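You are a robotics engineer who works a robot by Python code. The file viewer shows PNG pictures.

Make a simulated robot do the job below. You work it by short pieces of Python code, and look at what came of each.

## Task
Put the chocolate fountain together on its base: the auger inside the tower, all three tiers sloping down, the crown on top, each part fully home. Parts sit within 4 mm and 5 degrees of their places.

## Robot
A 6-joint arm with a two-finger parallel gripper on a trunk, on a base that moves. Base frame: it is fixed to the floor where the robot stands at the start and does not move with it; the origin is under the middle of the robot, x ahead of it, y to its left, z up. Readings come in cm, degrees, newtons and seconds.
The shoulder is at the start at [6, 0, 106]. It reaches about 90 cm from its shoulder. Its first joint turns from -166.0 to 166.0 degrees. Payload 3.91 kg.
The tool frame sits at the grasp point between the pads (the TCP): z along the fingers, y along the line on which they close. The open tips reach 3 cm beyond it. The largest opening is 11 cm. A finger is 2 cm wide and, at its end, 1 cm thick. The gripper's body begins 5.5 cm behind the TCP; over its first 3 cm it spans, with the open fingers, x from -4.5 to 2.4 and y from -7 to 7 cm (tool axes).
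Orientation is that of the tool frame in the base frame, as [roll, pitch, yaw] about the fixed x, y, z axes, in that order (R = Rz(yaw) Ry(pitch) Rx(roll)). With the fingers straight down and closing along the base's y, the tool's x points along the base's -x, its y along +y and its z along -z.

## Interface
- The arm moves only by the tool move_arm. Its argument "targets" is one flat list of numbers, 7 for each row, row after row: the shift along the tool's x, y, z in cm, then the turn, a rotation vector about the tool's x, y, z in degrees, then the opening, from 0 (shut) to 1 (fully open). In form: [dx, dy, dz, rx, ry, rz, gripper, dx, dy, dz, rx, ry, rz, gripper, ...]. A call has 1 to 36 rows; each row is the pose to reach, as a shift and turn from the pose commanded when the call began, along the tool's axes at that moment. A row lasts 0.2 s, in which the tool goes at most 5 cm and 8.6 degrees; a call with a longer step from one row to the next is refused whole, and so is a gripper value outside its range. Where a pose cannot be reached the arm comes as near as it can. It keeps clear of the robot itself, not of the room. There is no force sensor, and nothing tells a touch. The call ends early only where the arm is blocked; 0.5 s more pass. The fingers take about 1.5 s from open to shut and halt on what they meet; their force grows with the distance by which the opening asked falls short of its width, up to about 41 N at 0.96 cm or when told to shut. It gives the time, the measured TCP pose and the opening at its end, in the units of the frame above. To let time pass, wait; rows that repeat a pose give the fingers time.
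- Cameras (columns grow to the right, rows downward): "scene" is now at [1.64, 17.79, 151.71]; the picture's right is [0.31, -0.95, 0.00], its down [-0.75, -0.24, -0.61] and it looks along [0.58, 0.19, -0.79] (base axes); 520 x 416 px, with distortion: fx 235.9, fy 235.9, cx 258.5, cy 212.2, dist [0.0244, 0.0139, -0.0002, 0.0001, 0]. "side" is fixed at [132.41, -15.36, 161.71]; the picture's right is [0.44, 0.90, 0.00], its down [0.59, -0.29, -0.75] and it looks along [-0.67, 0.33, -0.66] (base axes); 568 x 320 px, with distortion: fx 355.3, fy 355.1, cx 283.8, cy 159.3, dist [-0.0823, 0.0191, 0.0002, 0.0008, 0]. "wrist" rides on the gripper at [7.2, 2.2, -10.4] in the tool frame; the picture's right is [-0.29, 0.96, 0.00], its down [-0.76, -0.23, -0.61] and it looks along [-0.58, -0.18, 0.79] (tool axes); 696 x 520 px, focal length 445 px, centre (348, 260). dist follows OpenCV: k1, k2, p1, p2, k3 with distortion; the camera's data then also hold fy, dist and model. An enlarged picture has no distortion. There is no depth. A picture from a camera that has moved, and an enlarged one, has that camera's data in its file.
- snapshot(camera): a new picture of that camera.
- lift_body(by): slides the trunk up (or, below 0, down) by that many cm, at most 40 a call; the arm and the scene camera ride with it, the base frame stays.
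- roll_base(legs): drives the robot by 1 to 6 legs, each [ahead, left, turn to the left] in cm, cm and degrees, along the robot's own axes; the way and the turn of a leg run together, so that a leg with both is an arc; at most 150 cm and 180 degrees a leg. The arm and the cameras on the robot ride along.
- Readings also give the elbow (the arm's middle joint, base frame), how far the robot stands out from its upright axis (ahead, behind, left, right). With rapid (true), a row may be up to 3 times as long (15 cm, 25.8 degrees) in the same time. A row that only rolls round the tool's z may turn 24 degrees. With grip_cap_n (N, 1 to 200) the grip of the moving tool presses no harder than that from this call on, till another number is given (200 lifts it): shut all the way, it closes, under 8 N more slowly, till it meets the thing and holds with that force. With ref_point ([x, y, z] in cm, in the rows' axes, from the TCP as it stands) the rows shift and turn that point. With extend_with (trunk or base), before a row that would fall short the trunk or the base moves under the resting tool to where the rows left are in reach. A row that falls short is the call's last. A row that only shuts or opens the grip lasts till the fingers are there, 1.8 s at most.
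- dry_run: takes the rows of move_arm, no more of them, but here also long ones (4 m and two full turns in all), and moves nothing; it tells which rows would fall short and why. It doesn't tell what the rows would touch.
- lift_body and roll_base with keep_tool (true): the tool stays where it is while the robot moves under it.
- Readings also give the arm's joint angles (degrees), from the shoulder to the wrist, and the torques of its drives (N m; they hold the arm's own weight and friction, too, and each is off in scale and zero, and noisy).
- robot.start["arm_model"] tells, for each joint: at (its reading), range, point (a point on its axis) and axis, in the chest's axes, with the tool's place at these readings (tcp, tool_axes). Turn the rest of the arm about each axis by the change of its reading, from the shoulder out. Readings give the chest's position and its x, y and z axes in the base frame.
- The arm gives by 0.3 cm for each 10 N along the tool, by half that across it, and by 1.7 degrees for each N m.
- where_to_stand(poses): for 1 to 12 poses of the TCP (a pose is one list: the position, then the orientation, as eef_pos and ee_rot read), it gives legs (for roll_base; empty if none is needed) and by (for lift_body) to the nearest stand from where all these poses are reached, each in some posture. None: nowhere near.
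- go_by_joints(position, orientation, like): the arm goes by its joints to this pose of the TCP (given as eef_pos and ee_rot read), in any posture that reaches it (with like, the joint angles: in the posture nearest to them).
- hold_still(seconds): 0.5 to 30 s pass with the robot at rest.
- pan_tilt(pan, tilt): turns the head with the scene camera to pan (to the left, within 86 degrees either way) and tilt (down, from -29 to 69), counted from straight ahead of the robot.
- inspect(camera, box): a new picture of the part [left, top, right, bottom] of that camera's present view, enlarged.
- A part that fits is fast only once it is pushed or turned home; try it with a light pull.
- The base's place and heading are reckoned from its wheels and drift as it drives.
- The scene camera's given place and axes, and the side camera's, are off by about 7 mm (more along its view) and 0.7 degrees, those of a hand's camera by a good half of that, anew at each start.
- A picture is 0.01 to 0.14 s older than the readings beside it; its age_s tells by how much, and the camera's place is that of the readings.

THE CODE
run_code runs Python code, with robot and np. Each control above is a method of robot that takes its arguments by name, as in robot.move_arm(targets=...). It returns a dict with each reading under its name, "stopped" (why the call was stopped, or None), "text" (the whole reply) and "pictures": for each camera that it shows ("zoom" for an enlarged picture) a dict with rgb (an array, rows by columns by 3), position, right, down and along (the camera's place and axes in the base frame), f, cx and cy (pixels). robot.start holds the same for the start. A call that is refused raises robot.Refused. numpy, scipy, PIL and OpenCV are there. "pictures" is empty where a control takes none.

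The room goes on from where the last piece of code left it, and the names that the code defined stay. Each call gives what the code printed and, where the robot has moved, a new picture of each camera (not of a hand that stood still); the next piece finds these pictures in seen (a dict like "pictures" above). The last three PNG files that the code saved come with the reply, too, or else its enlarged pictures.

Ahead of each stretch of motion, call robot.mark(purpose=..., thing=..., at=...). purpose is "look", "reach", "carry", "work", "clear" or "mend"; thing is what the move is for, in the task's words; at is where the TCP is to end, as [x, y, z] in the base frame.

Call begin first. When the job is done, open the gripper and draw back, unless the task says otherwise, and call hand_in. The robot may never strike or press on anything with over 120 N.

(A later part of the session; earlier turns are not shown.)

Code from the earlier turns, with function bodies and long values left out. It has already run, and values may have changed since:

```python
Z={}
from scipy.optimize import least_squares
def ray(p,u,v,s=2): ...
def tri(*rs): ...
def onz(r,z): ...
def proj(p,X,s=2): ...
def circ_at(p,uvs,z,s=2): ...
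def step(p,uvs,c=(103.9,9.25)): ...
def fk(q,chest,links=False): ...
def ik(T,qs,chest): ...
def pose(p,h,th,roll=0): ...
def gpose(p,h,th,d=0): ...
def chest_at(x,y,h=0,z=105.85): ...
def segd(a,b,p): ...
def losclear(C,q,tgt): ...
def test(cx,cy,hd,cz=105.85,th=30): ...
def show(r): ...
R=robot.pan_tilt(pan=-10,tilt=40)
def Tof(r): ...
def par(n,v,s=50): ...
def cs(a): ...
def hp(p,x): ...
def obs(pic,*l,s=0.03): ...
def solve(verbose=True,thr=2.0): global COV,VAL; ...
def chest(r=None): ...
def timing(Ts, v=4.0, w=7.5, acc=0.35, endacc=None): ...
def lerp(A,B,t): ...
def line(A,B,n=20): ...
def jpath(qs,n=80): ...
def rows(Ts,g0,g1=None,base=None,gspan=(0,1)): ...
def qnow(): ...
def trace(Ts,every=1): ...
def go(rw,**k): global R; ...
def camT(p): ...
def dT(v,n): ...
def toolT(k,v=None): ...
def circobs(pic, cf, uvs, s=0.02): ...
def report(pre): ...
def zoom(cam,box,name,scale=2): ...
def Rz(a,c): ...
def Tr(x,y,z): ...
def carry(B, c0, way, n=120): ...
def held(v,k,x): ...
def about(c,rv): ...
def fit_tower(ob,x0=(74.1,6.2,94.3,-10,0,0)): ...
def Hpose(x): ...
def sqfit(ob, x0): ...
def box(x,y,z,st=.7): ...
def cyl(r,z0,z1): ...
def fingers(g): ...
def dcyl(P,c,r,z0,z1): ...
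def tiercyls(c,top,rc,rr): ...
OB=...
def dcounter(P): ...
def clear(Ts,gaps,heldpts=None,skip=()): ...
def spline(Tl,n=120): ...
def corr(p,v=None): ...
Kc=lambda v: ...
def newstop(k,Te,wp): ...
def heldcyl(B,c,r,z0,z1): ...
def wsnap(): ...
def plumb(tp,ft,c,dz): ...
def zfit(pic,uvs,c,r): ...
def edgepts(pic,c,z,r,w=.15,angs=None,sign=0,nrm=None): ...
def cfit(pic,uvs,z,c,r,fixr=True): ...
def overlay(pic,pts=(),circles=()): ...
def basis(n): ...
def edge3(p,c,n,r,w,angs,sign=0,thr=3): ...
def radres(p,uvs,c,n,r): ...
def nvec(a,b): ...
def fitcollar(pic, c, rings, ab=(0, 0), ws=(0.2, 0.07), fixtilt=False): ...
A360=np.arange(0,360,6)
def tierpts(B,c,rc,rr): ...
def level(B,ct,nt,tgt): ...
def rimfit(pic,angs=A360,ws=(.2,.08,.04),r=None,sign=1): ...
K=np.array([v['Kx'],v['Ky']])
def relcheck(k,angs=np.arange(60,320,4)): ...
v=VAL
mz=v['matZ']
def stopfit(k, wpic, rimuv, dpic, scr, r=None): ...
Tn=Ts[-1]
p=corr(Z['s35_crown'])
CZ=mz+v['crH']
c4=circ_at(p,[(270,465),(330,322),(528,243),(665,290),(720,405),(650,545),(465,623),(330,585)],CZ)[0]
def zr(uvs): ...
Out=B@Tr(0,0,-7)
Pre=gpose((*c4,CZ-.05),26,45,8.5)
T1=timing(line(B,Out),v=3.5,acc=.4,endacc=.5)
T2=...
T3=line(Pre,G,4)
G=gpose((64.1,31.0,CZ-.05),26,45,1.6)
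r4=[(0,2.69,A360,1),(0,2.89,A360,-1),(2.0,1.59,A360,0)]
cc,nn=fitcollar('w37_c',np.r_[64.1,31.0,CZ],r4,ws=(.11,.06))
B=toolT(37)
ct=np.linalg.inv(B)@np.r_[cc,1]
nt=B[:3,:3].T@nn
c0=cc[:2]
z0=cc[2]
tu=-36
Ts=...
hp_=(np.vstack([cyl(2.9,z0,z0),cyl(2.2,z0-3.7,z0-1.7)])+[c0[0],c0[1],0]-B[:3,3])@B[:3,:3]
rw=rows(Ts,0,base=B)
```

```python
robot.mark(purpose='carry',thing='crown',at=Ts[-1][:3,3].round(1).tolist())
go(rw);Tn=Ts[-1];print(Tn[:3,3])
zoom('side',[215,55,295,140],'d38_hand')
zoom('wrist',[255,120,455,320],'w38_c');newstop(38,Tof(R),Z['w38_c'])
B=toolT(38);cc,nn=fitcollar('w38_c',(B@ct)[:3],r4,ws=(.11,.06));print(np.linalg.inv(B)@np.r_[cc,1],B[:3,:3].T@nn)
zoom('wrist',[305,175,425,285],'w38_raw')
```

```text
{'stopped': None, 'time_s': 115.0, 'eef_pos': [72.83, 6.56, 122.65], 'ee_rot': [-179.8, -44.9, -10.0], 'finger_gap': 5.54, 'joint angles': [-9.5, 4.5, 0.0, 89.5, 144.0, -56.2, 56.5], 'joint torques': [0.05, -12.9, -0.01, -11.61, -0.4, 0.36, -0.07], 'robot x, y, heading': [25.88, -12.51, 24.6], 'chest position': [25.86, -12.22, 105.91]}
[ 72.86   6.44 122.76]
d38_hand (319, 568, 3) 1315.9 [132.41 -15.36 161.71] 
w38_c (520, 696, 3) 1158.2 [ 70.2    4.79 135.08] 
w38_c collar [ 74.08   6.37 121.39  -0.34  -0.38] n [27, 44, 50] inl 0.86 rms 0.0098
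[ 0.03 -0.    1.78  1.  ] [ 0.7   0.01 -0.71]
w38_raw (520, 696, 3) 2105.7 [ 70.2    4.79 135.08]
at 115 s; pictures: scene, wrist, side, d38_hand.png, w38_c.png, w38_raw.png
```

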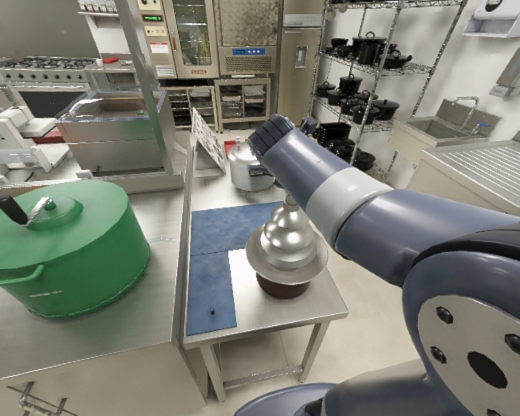

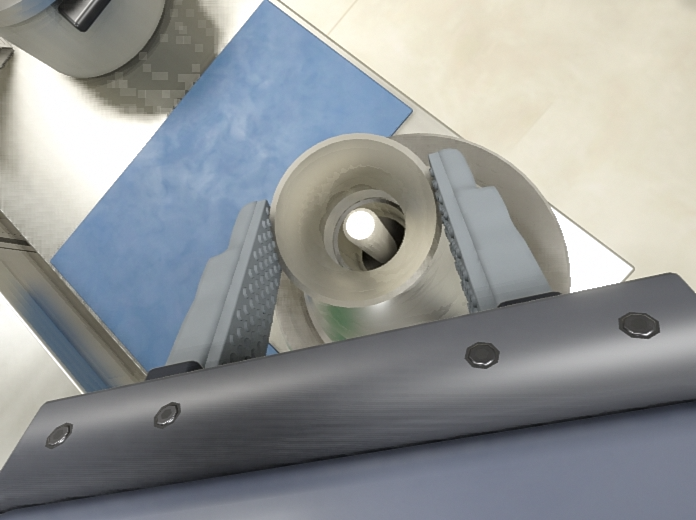

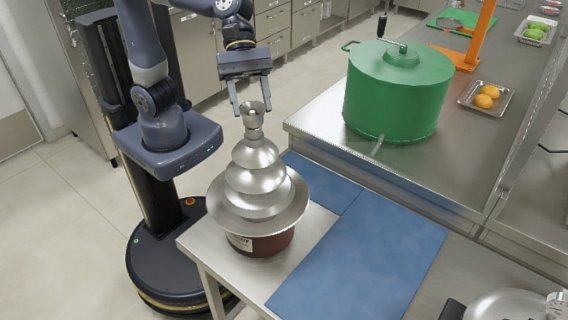

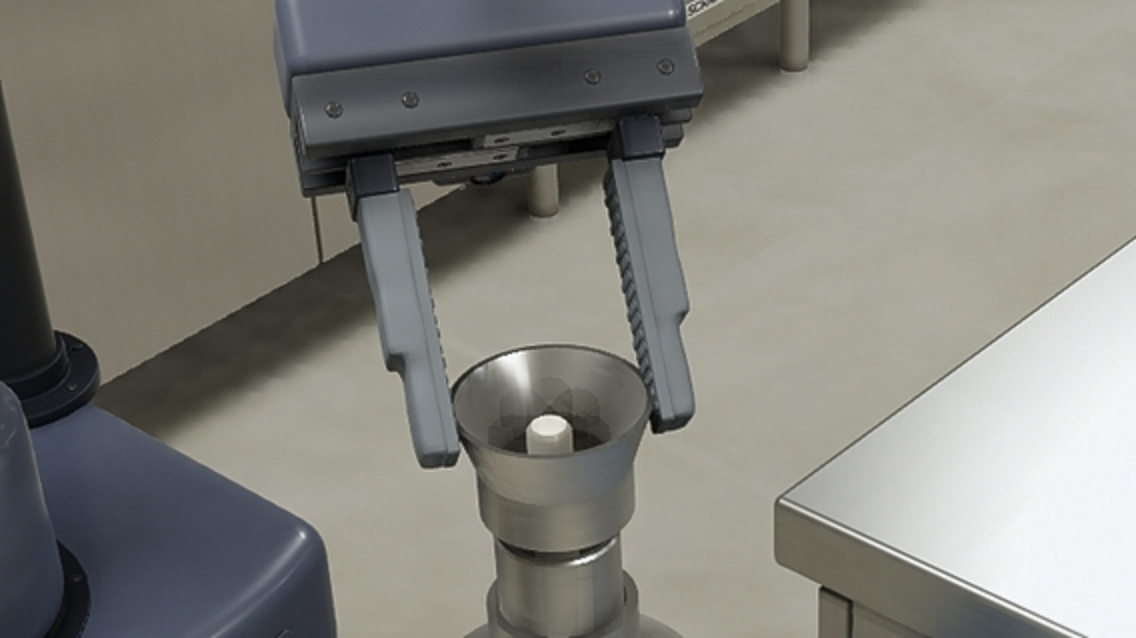

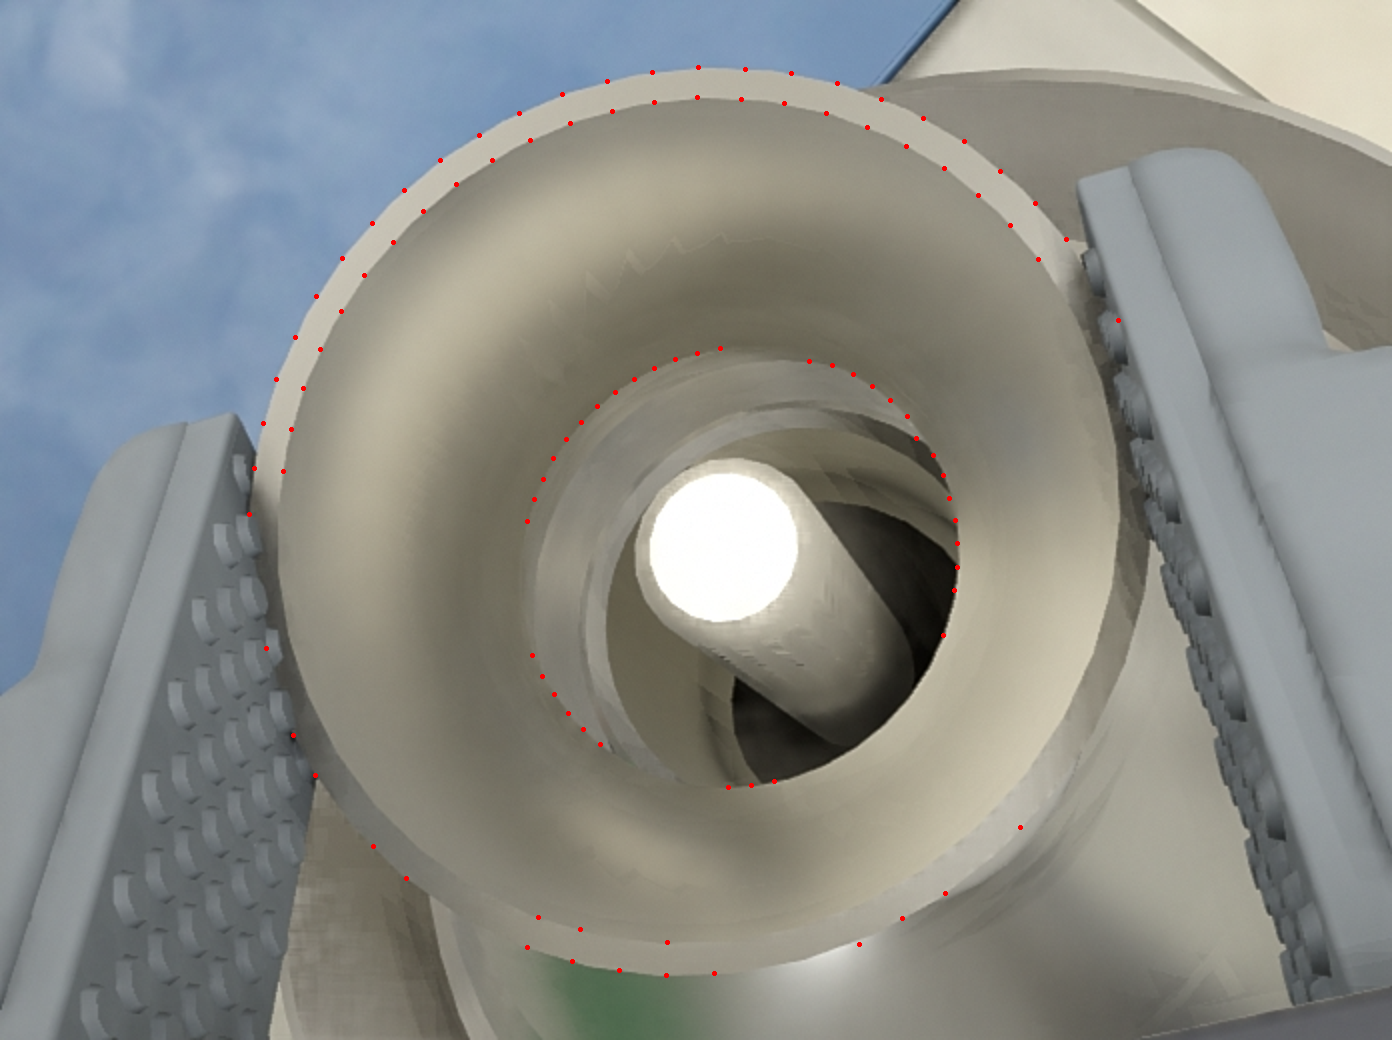

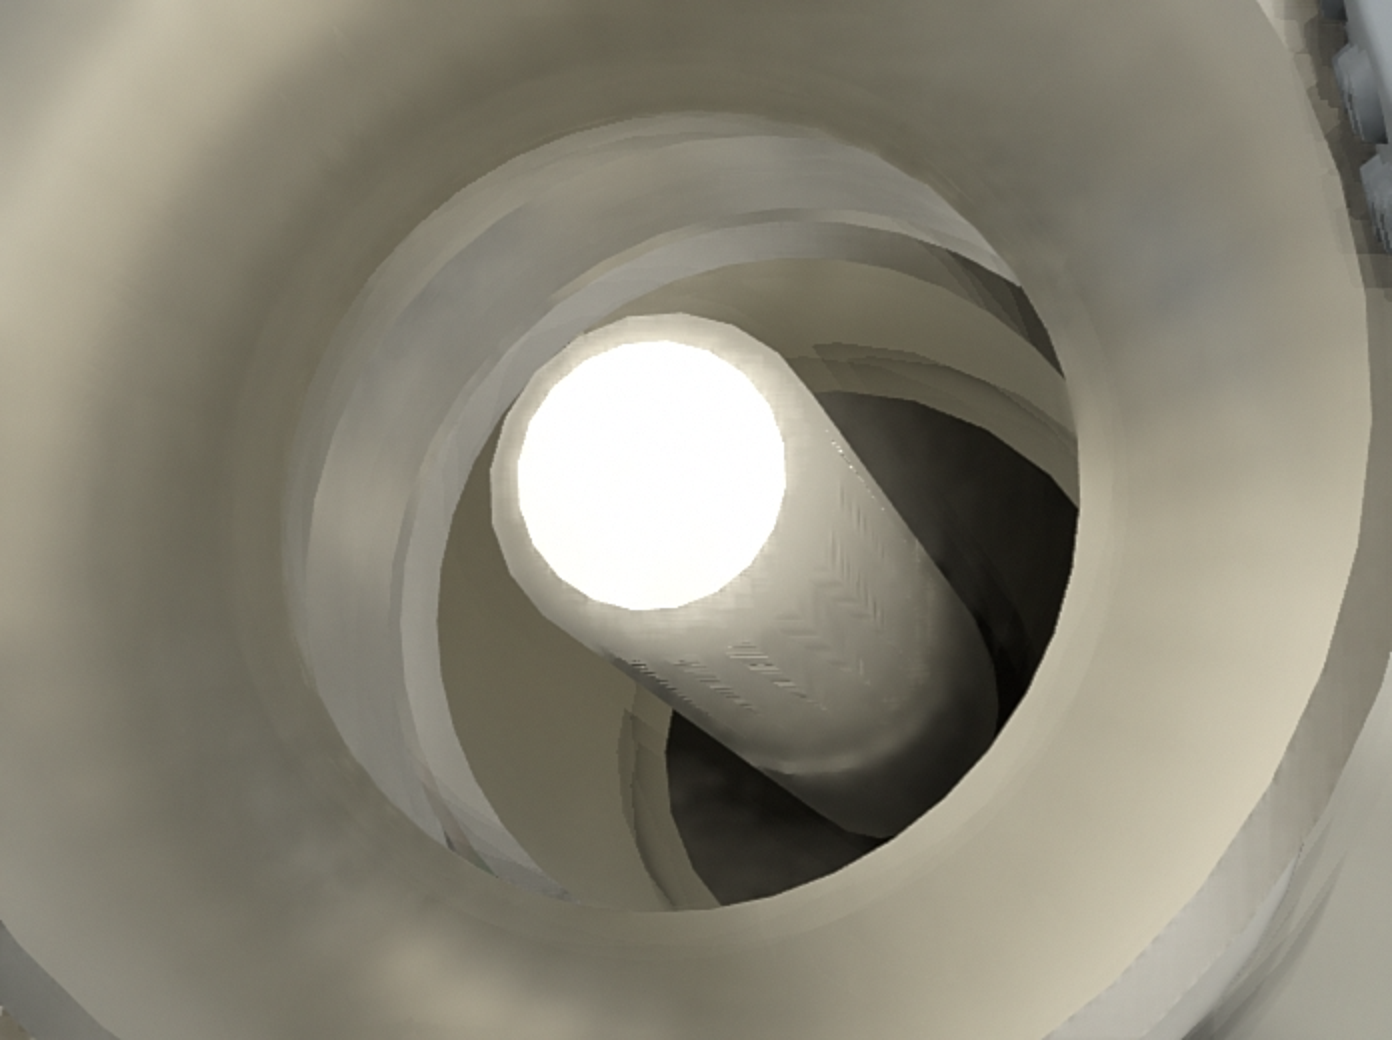

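```python
from PIL import Image
print(Z['w38_raw']['rgb'].shape, Z['w38_c']['rgb'].shape, Z['d38_hand']['rgb'].shape)
VAL_bak=dict(VAL)
rimuv=np.array([(438,620),(445,530),(470,465),(445,690),(470,775),(520,850),(700,272),(800,257),(900,270),(985,308),(1060,375)],float)
for n in ('w38_raw','w38_c','d38_hand'):
    a=Z[n]['rgb'];Image.fromarray(a).resize((a.shape[1]*2,a.shape[0]*2),Image.LANCZOS).save(f'/tmp/{n}_v.png')
```

```text
(520, 696, 3) (520, 696, 3) (319, 568, 3)
at 115 s; pictures: w38_raw_v.png, w38_c_v.png, d38_hand_v.png
```

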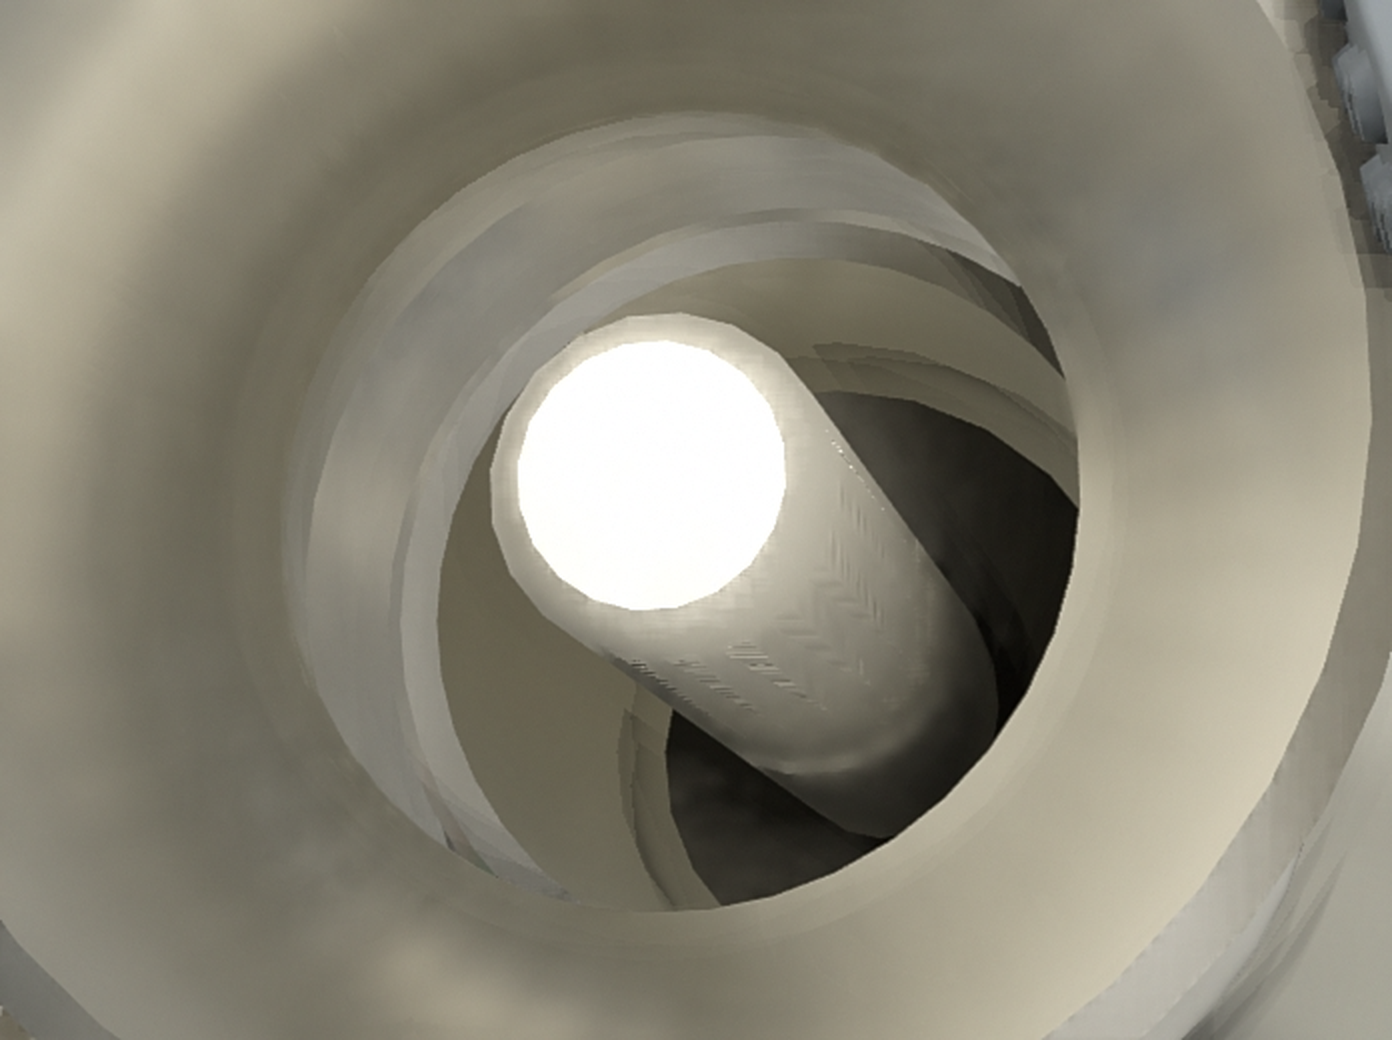

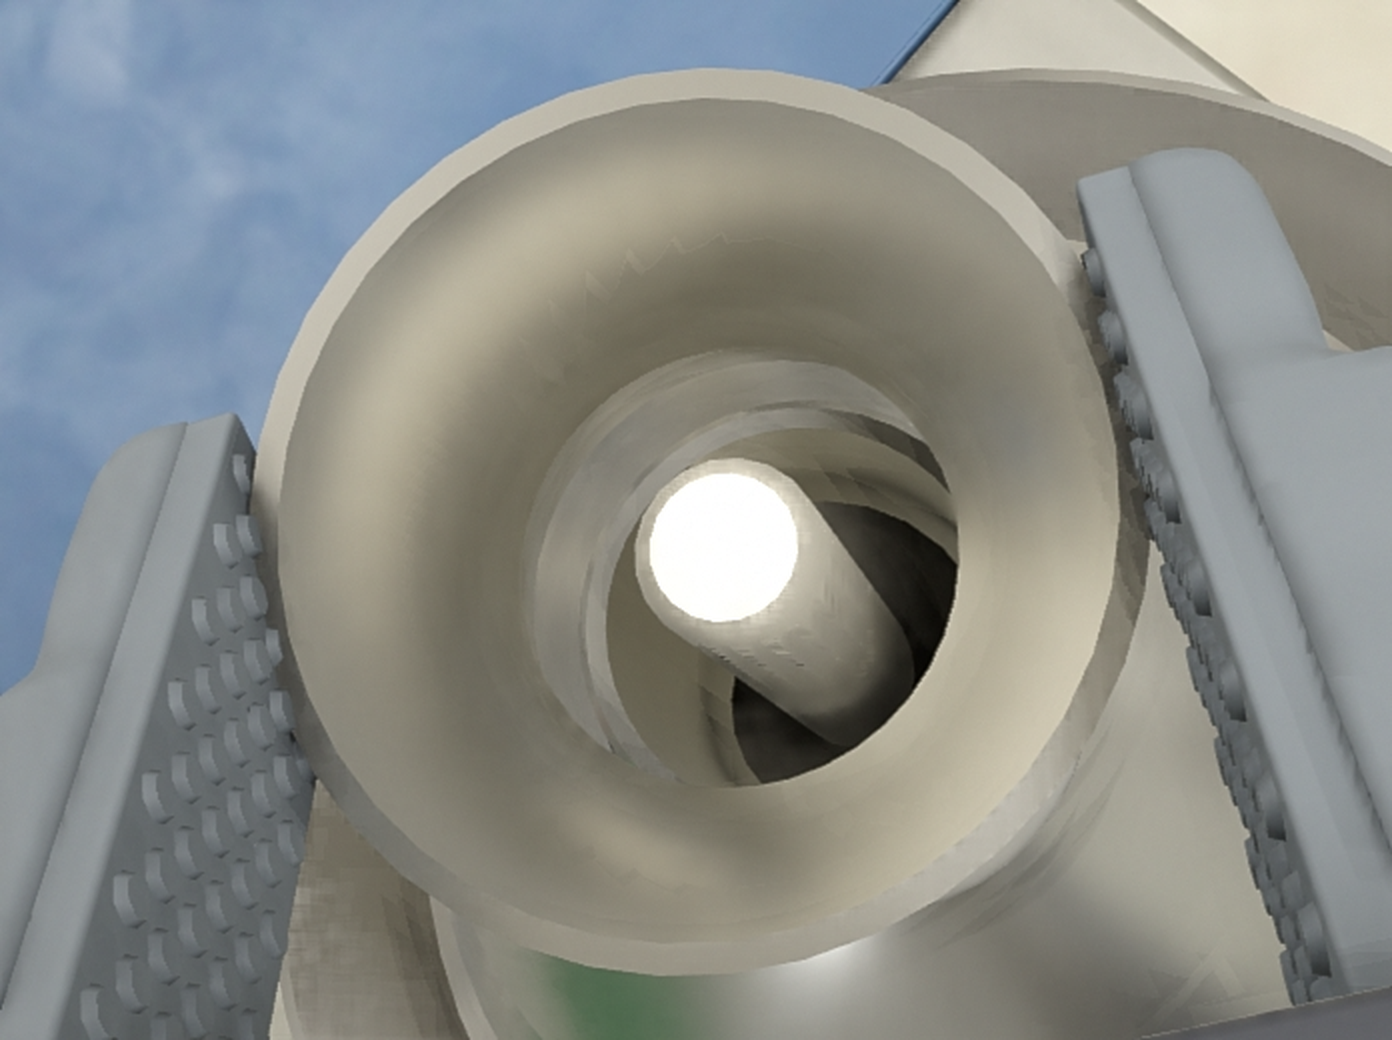

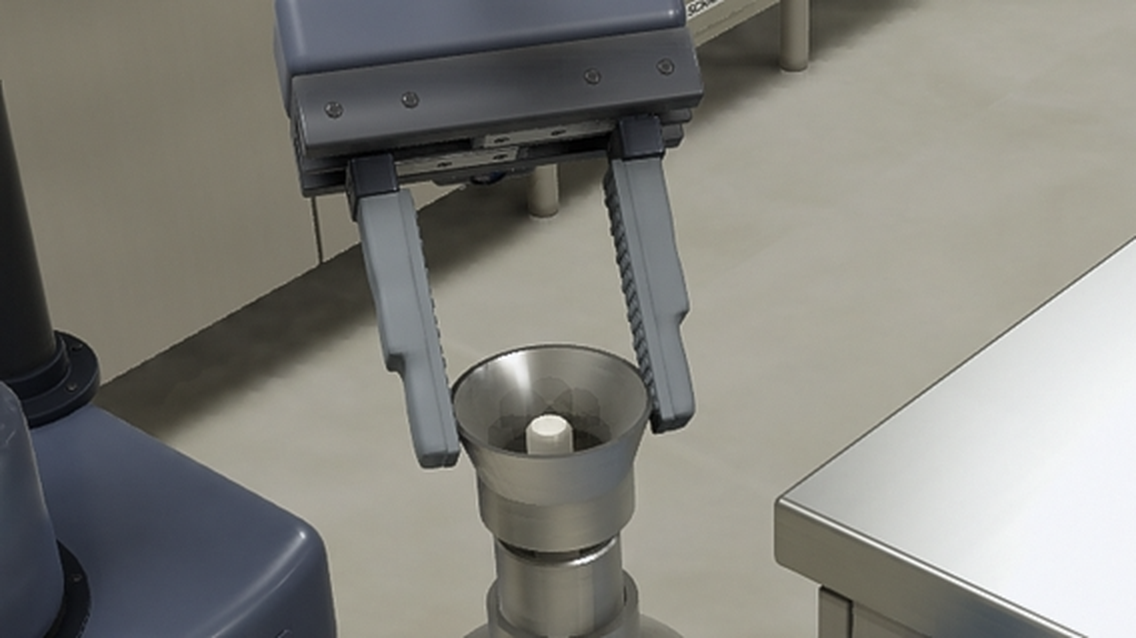

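```python
print(VAL['ri'], {k:v for k,v in VAL.items() if k in ('ro','ri')})
B=stopfit(38,'w38_raw',rimuv,'d38_hand',[('sppo',334,110),('sppi',409,100),('spni',592,75),('spno',665,66)])
c_=(B@ct)[:3]; n_=B[:3,:3]@nt
print('rim',c_,'n',n_,'bottom offset',(c_-3.7*n_)[:2]-K, 'rim offset',c_[:2]-K)
cc2,nn2=fitcollar('w38_c',c_,r4)
print(cc2,nn2,(cc2-3.7*nn2)[:2]-K)
p=corr(Z['w38_raw'])
o,d=ray(p,651,475);print('auger top',o+d*(120.6-o[2])/d[2])
print(B[:3,3])
```

```text
1.5894513220269282 {'ri': np.float64(1.5894513220269282)}
[0.09 0.09 0.02 0.05 0.03 0.01] [-0.9  0.7  0.1 -0.6  1.1  1.4 -0.7 -0.2  0.6  1.   0.5 -0.6 -0.5  0.7
 -0.3 -0.1  1.   0.3  0.6  1.2  1.1  0.2  0.5  0.3  0.1]
rim [ 74.13   6.28 121.43] n [-0.01 -0.01  1.  ] bottom offset [0.05 0.07] rim offset [0.03 0.05]
w38_c collar [ 74.14   6.28 121.45  -0.38  -0.48] n [27, 45, 51] inl 0.85 rms 0.0101
[ 74.14   6.28 121.45] [-0.01 -0.01  1.  ] [0.06 0.07]
auger top [ 74.04   6.21 120.6 ]
[ 72.88   6.49 122.69]
at 115 s; pictures: w38_c.png
```

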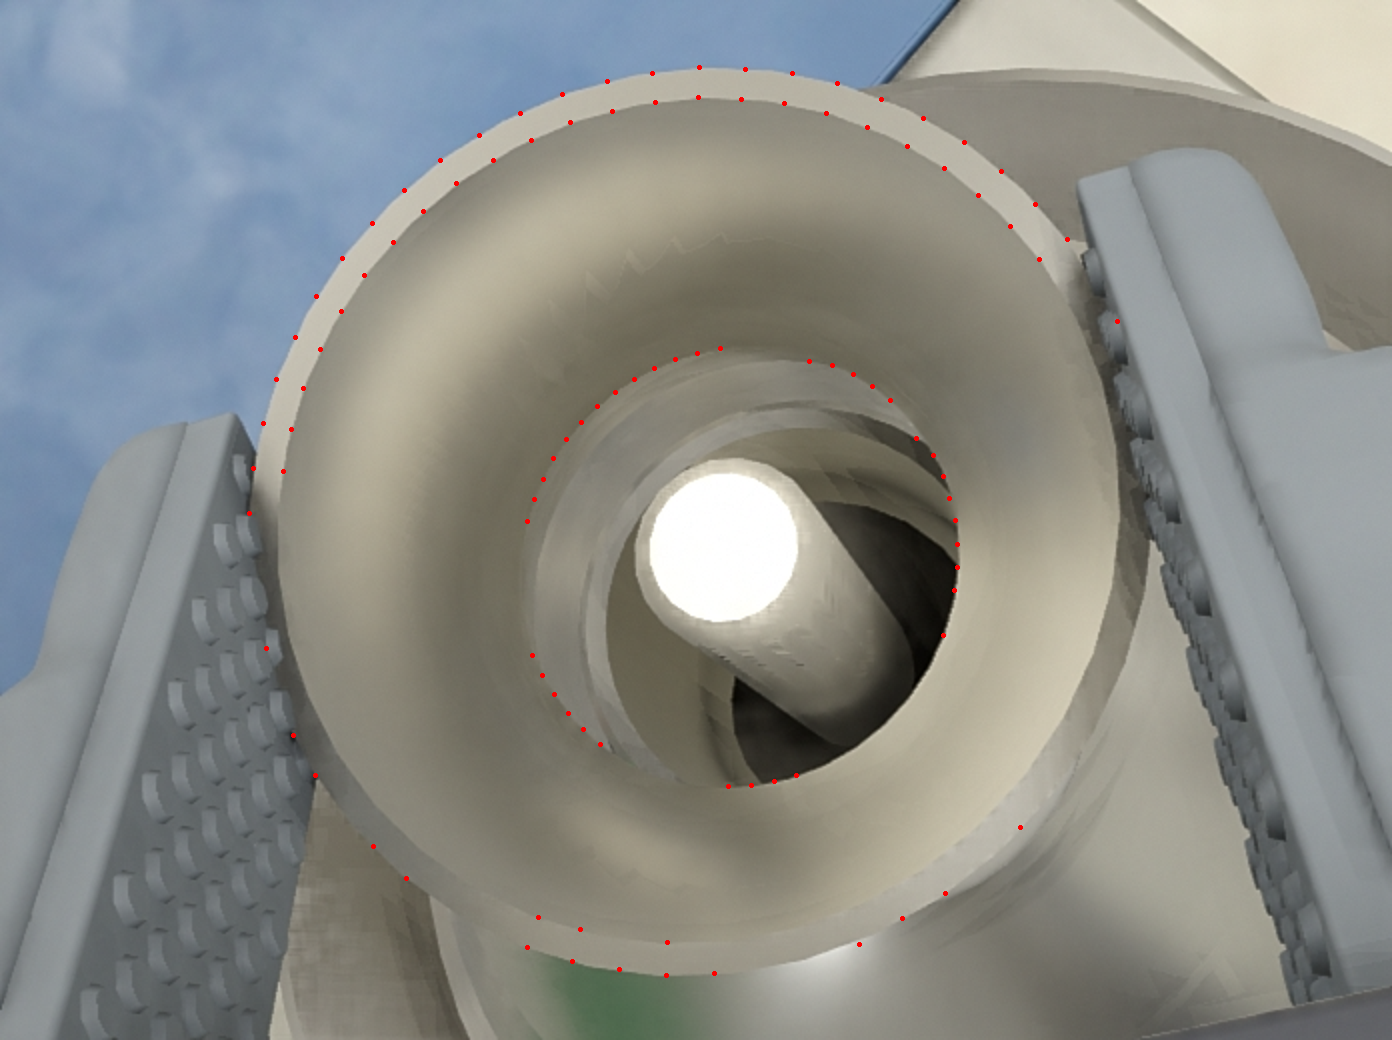

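```python
cc,nn=cc2,nn2
ct=np.linalg.inv(B)@np.r_[cc,1]; nt=B[:3,:3].T@nn
robot.mark(purpose='carry',thing='crown',at=[72.85,6.45,120.35])
zs=[0.15,0.35,0.6,0.85,1.1,1.3,1.45]
Ts=[Tr(-0.035*min(1,(i+1)/2),-0.05*min(1,(i+1)/2),-z)@B for i,z in enumerate(zs)]
go(rows(Ts,0,base=B))
print({k:R[k] for k in R if 'torq' in k})
zoom('wrist',[250,130,490,310],'w39_x') if False else None
print(Z['w38_c']['cx'],Z['w38_c']['cy'],Z['w38_c']['f'],Z['d38_hand']['cx'],Z['d38_hand']['cy'],Z['d38_hand']['f'])
zoom('side',[200,105,310,200],'d39_f')
```

```text
{'stopped': None, 'time_s': 116.7, 'eef_pos': [72.91, 6.39, 121.23], 'ee_rot': [-179.7, -44.9, -10.0], 'finger_gap': 5.54, 'joint angles': [-9.2, 4.8, 0.0, 91.5, 143.2, -54.2, 57.9], 'joint torques': [0.29, -11.99, -0.03, -11.21, -0.52, 0.41, -0.07], 'robot x, y, heading': [25.88, -12.51, 24.6], 'chest position': [25.85, -12.21, 105.91]}
{'joint torques': [0.29, -11.99, -0.03, -11.21, -0.52, 0.41, -0.07]}
329.8 364.0 1158.2 391.8 390.5 1315.9
d39_f (319, 568, 3) 1186.1 [132.41 -15.36 161.71]
at 117 s; pictures: scene, wrist, side, d39_f.png
```

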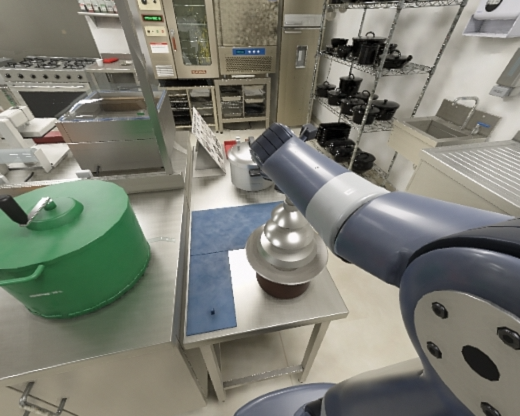

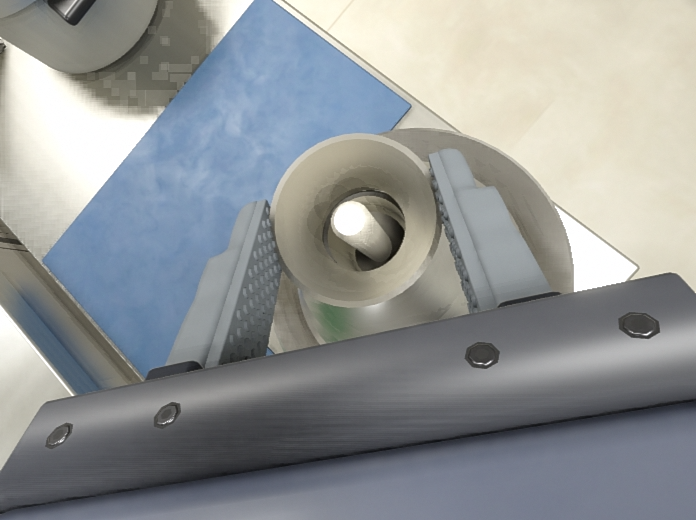

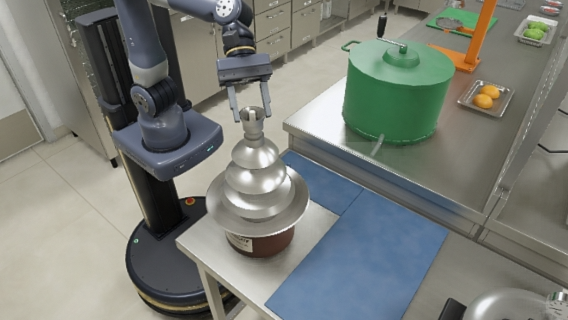

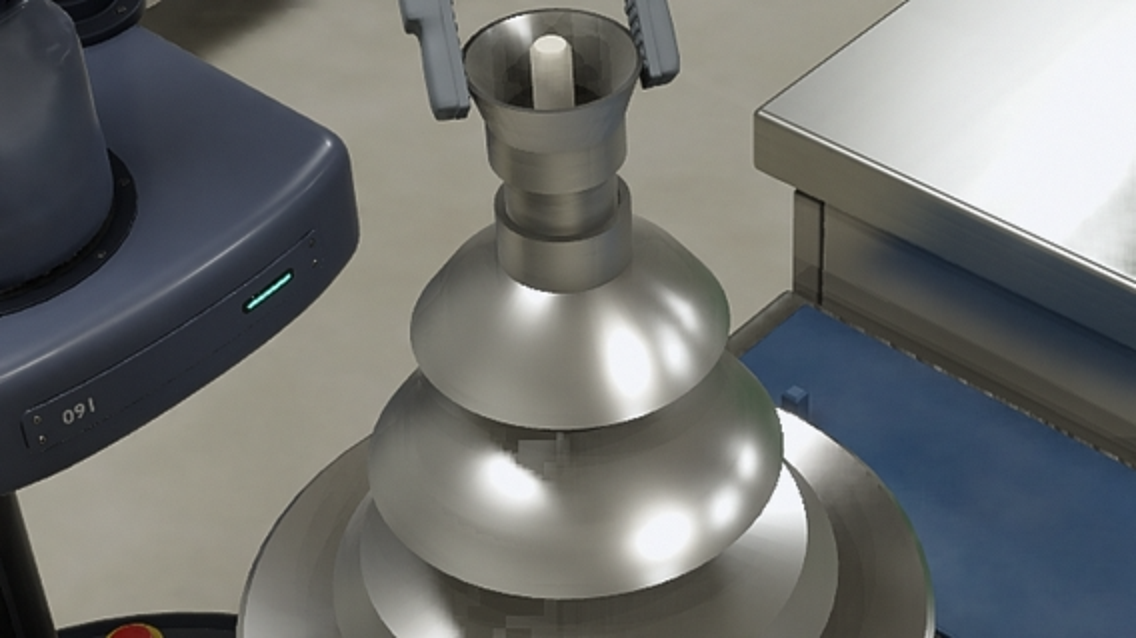

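```python
zoom('wrist',[222,120,488,320],'w39_c')
newstop(39,Tof(R),Z['w39_c'])
B=toolT(39)
c_=(B@ct)[:3]
cc,nn=fitcollar('w39_c',c_,r4)
print(c_,cc,nn,(np.linalg.inv(B)@np.r_[cc,1]),ct)
zoom('wrist',[310,170,430,280],'w39_raw')
```

```text
w39_c (520, 696, 3) 1158.2 [ 70.34   4.62 133.79] 
w39_c collar [ 74.18   6.23 120.04   0.04  -0.37] n [32, 43, 57] inl 0.86 rms 0.007
[ 74.18   6.22 120.04] [ 74.18   6.23 120.04] [ 0.   -0.01  1.  ] [ 0.03 -0.01  1.78  1.  ] [ 0.03 -0.    1.78  1.  ]
w39_raw (520, 696, 3) 2105.7 [ 70.34   4.62 133.79]
at 117 s; pictures: w39_c.png, w39_raw.png
```

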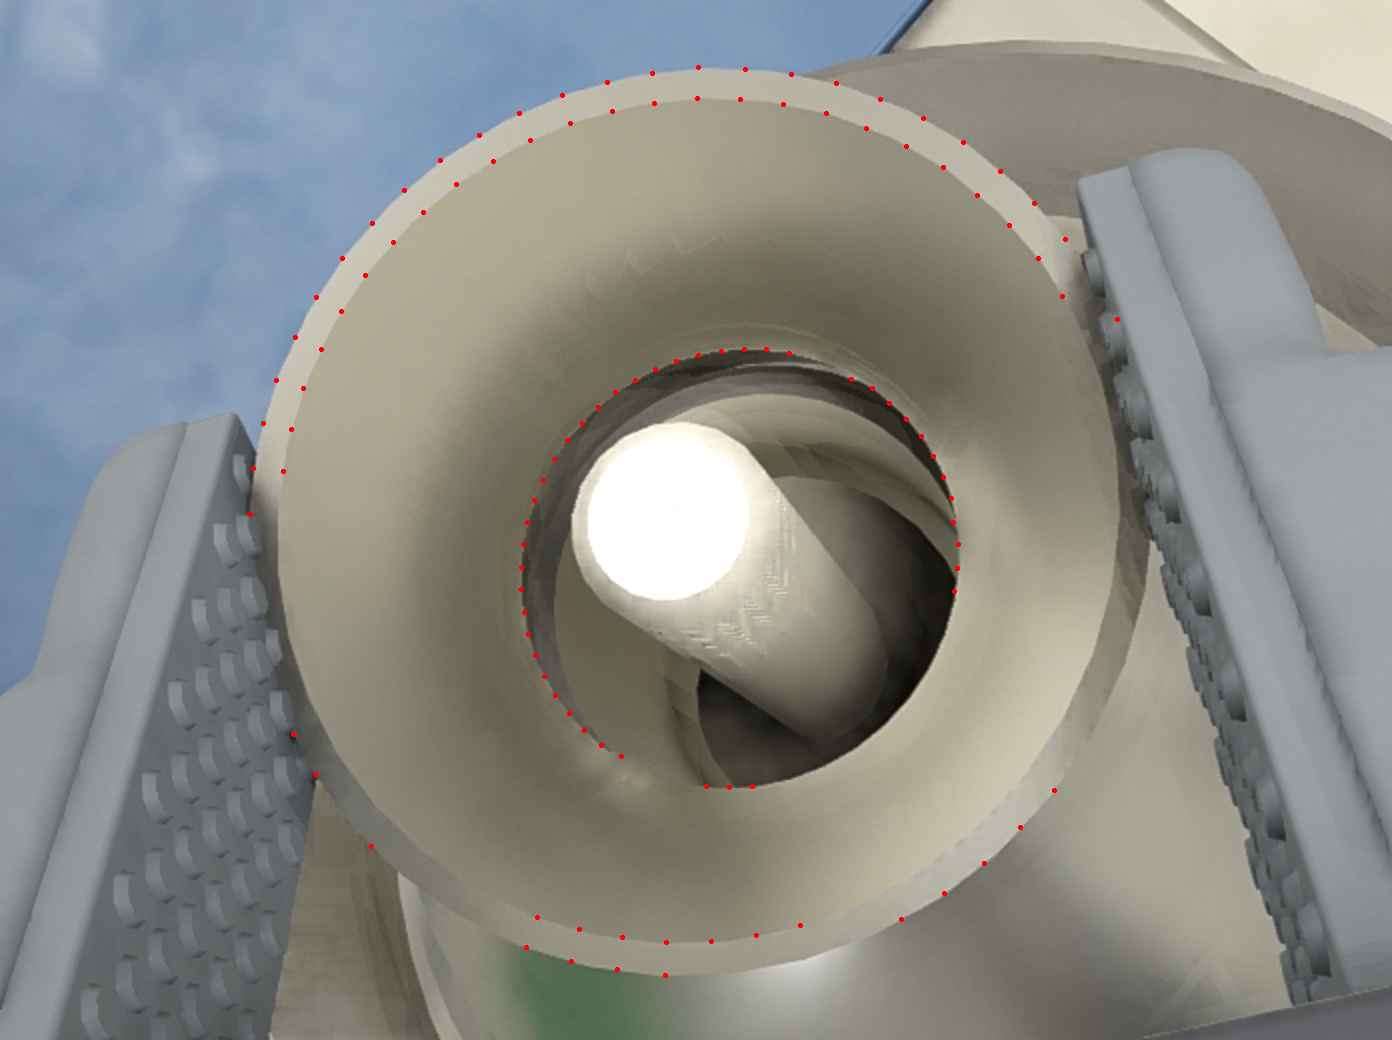

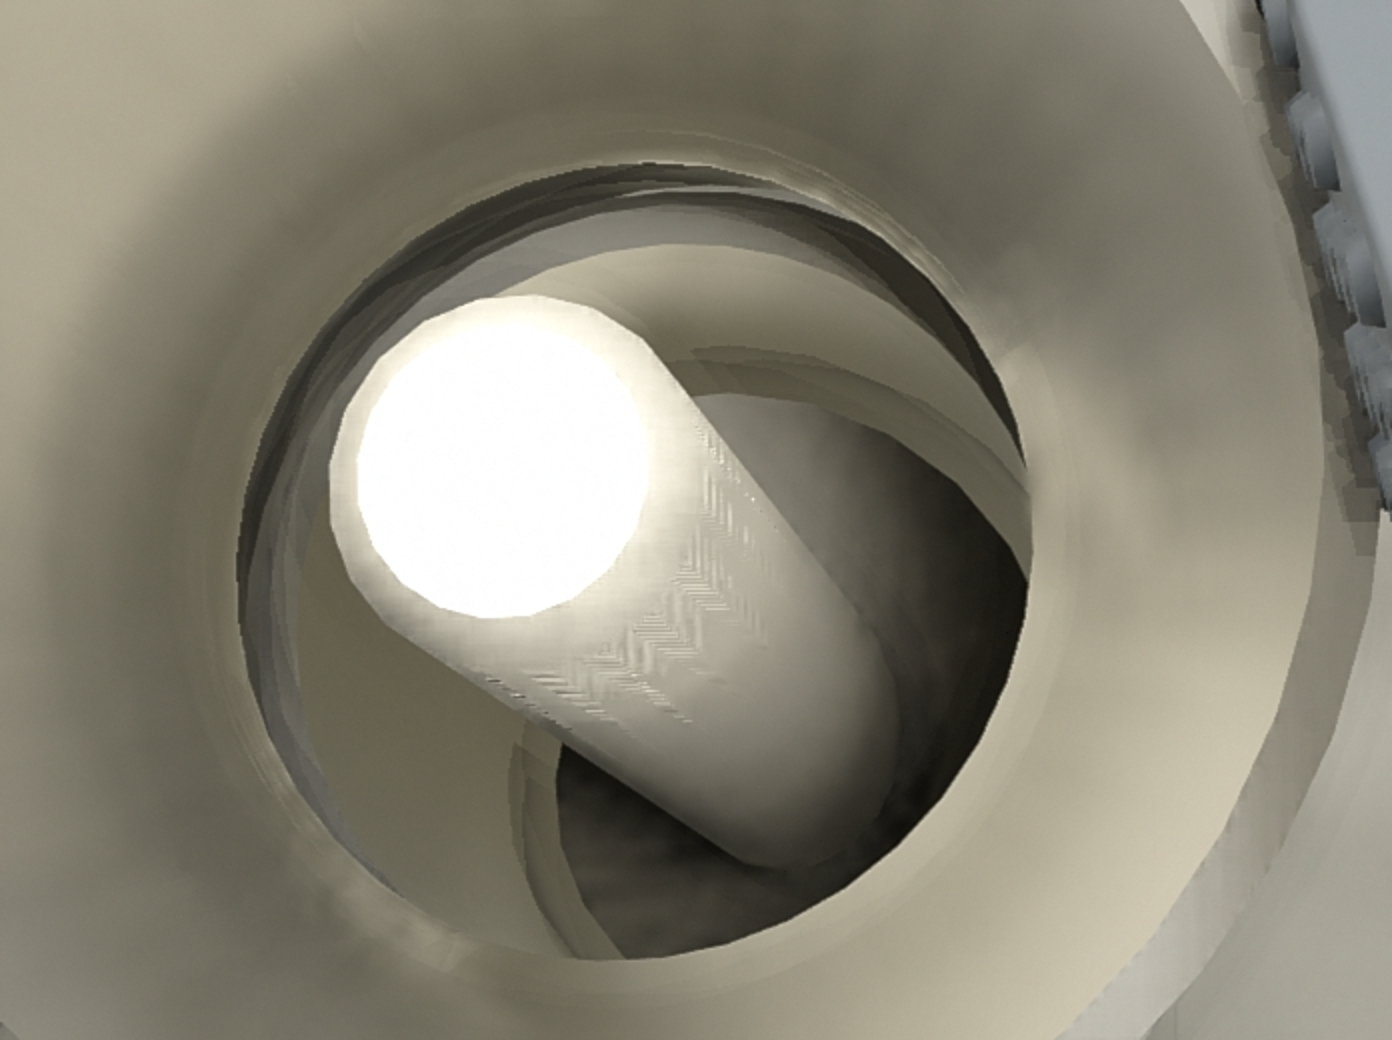

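```python
robot.mark(purpose='carry',thing='crown',at=[72.9,6.4,120.2])
zs=[0.2,0.45,0.65,0.82,0.95,1.05]
Ts=[Tr(-0.02*min(1,(i+1)/2),0,-z)@B for i,z in enumerate(zs)]
go(rows(Ts,0,base=B))
zoom('wrist',[222,120,488,320],'w40_c')
newstop(40,Tof(R),Z['w40_c'])
B=toolT(40)
c_=(B@ct)[:3]
cc,nn=fitcollar('w40_c',c_,r4)
print(c_,cc,nn,(np.linalg.inv(B)@np.r_[cc,1]),ct)
zoom('wrist',[310,170,430,280],'w40_raw')
zoom('side',[215,90,295,150],'d40_f')
```

```text
{'stopped': None, 'time_s': 118.2, 'eef_pos': [72.92, 6.47, 120.26], 'ee_rot': [-179.8, -44.9, -10.0], 'finger_gap': 5.54, 'joint angles': [-9.2, 5.1, 0.0, 92.9, 142.4, -52.7, 59.3], 'joint torques': [0.54, -12.26, -0.21, -10.06, -0.53, 0.36, -0.04], 'robot x, y, heading': [25.88, -12.51, 24.6], 'chest position': [25.84, -12.21, 105.92]}
w40_c (520, 696, 3) 1158.2 [ 70.48   4.5  132.8 ] 
w40_c collar [ 74.25   6.18 119.02  -1.02  -0.85] n [33, 44, 44] inl 0.96 rms 0.01
[ 74.25   6.18 119.05] [ 74.25   6.18 119.02] [-0.02 -0.01  1.  ] [0.01 0.   1.81 1.  ] [ 0.03 -0.    1.78  1.  ]
w40_raw (520, 696, 3) 2105.7 [ 70.48   4.5  132.8 ] 
d40_f (319, 568, 3) 1875.0 [132.41 -15.36 161.71]
at 118 s; pictures: scene, wrist, side, w40_c.png, w40_raw.png, d40_f.png
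```

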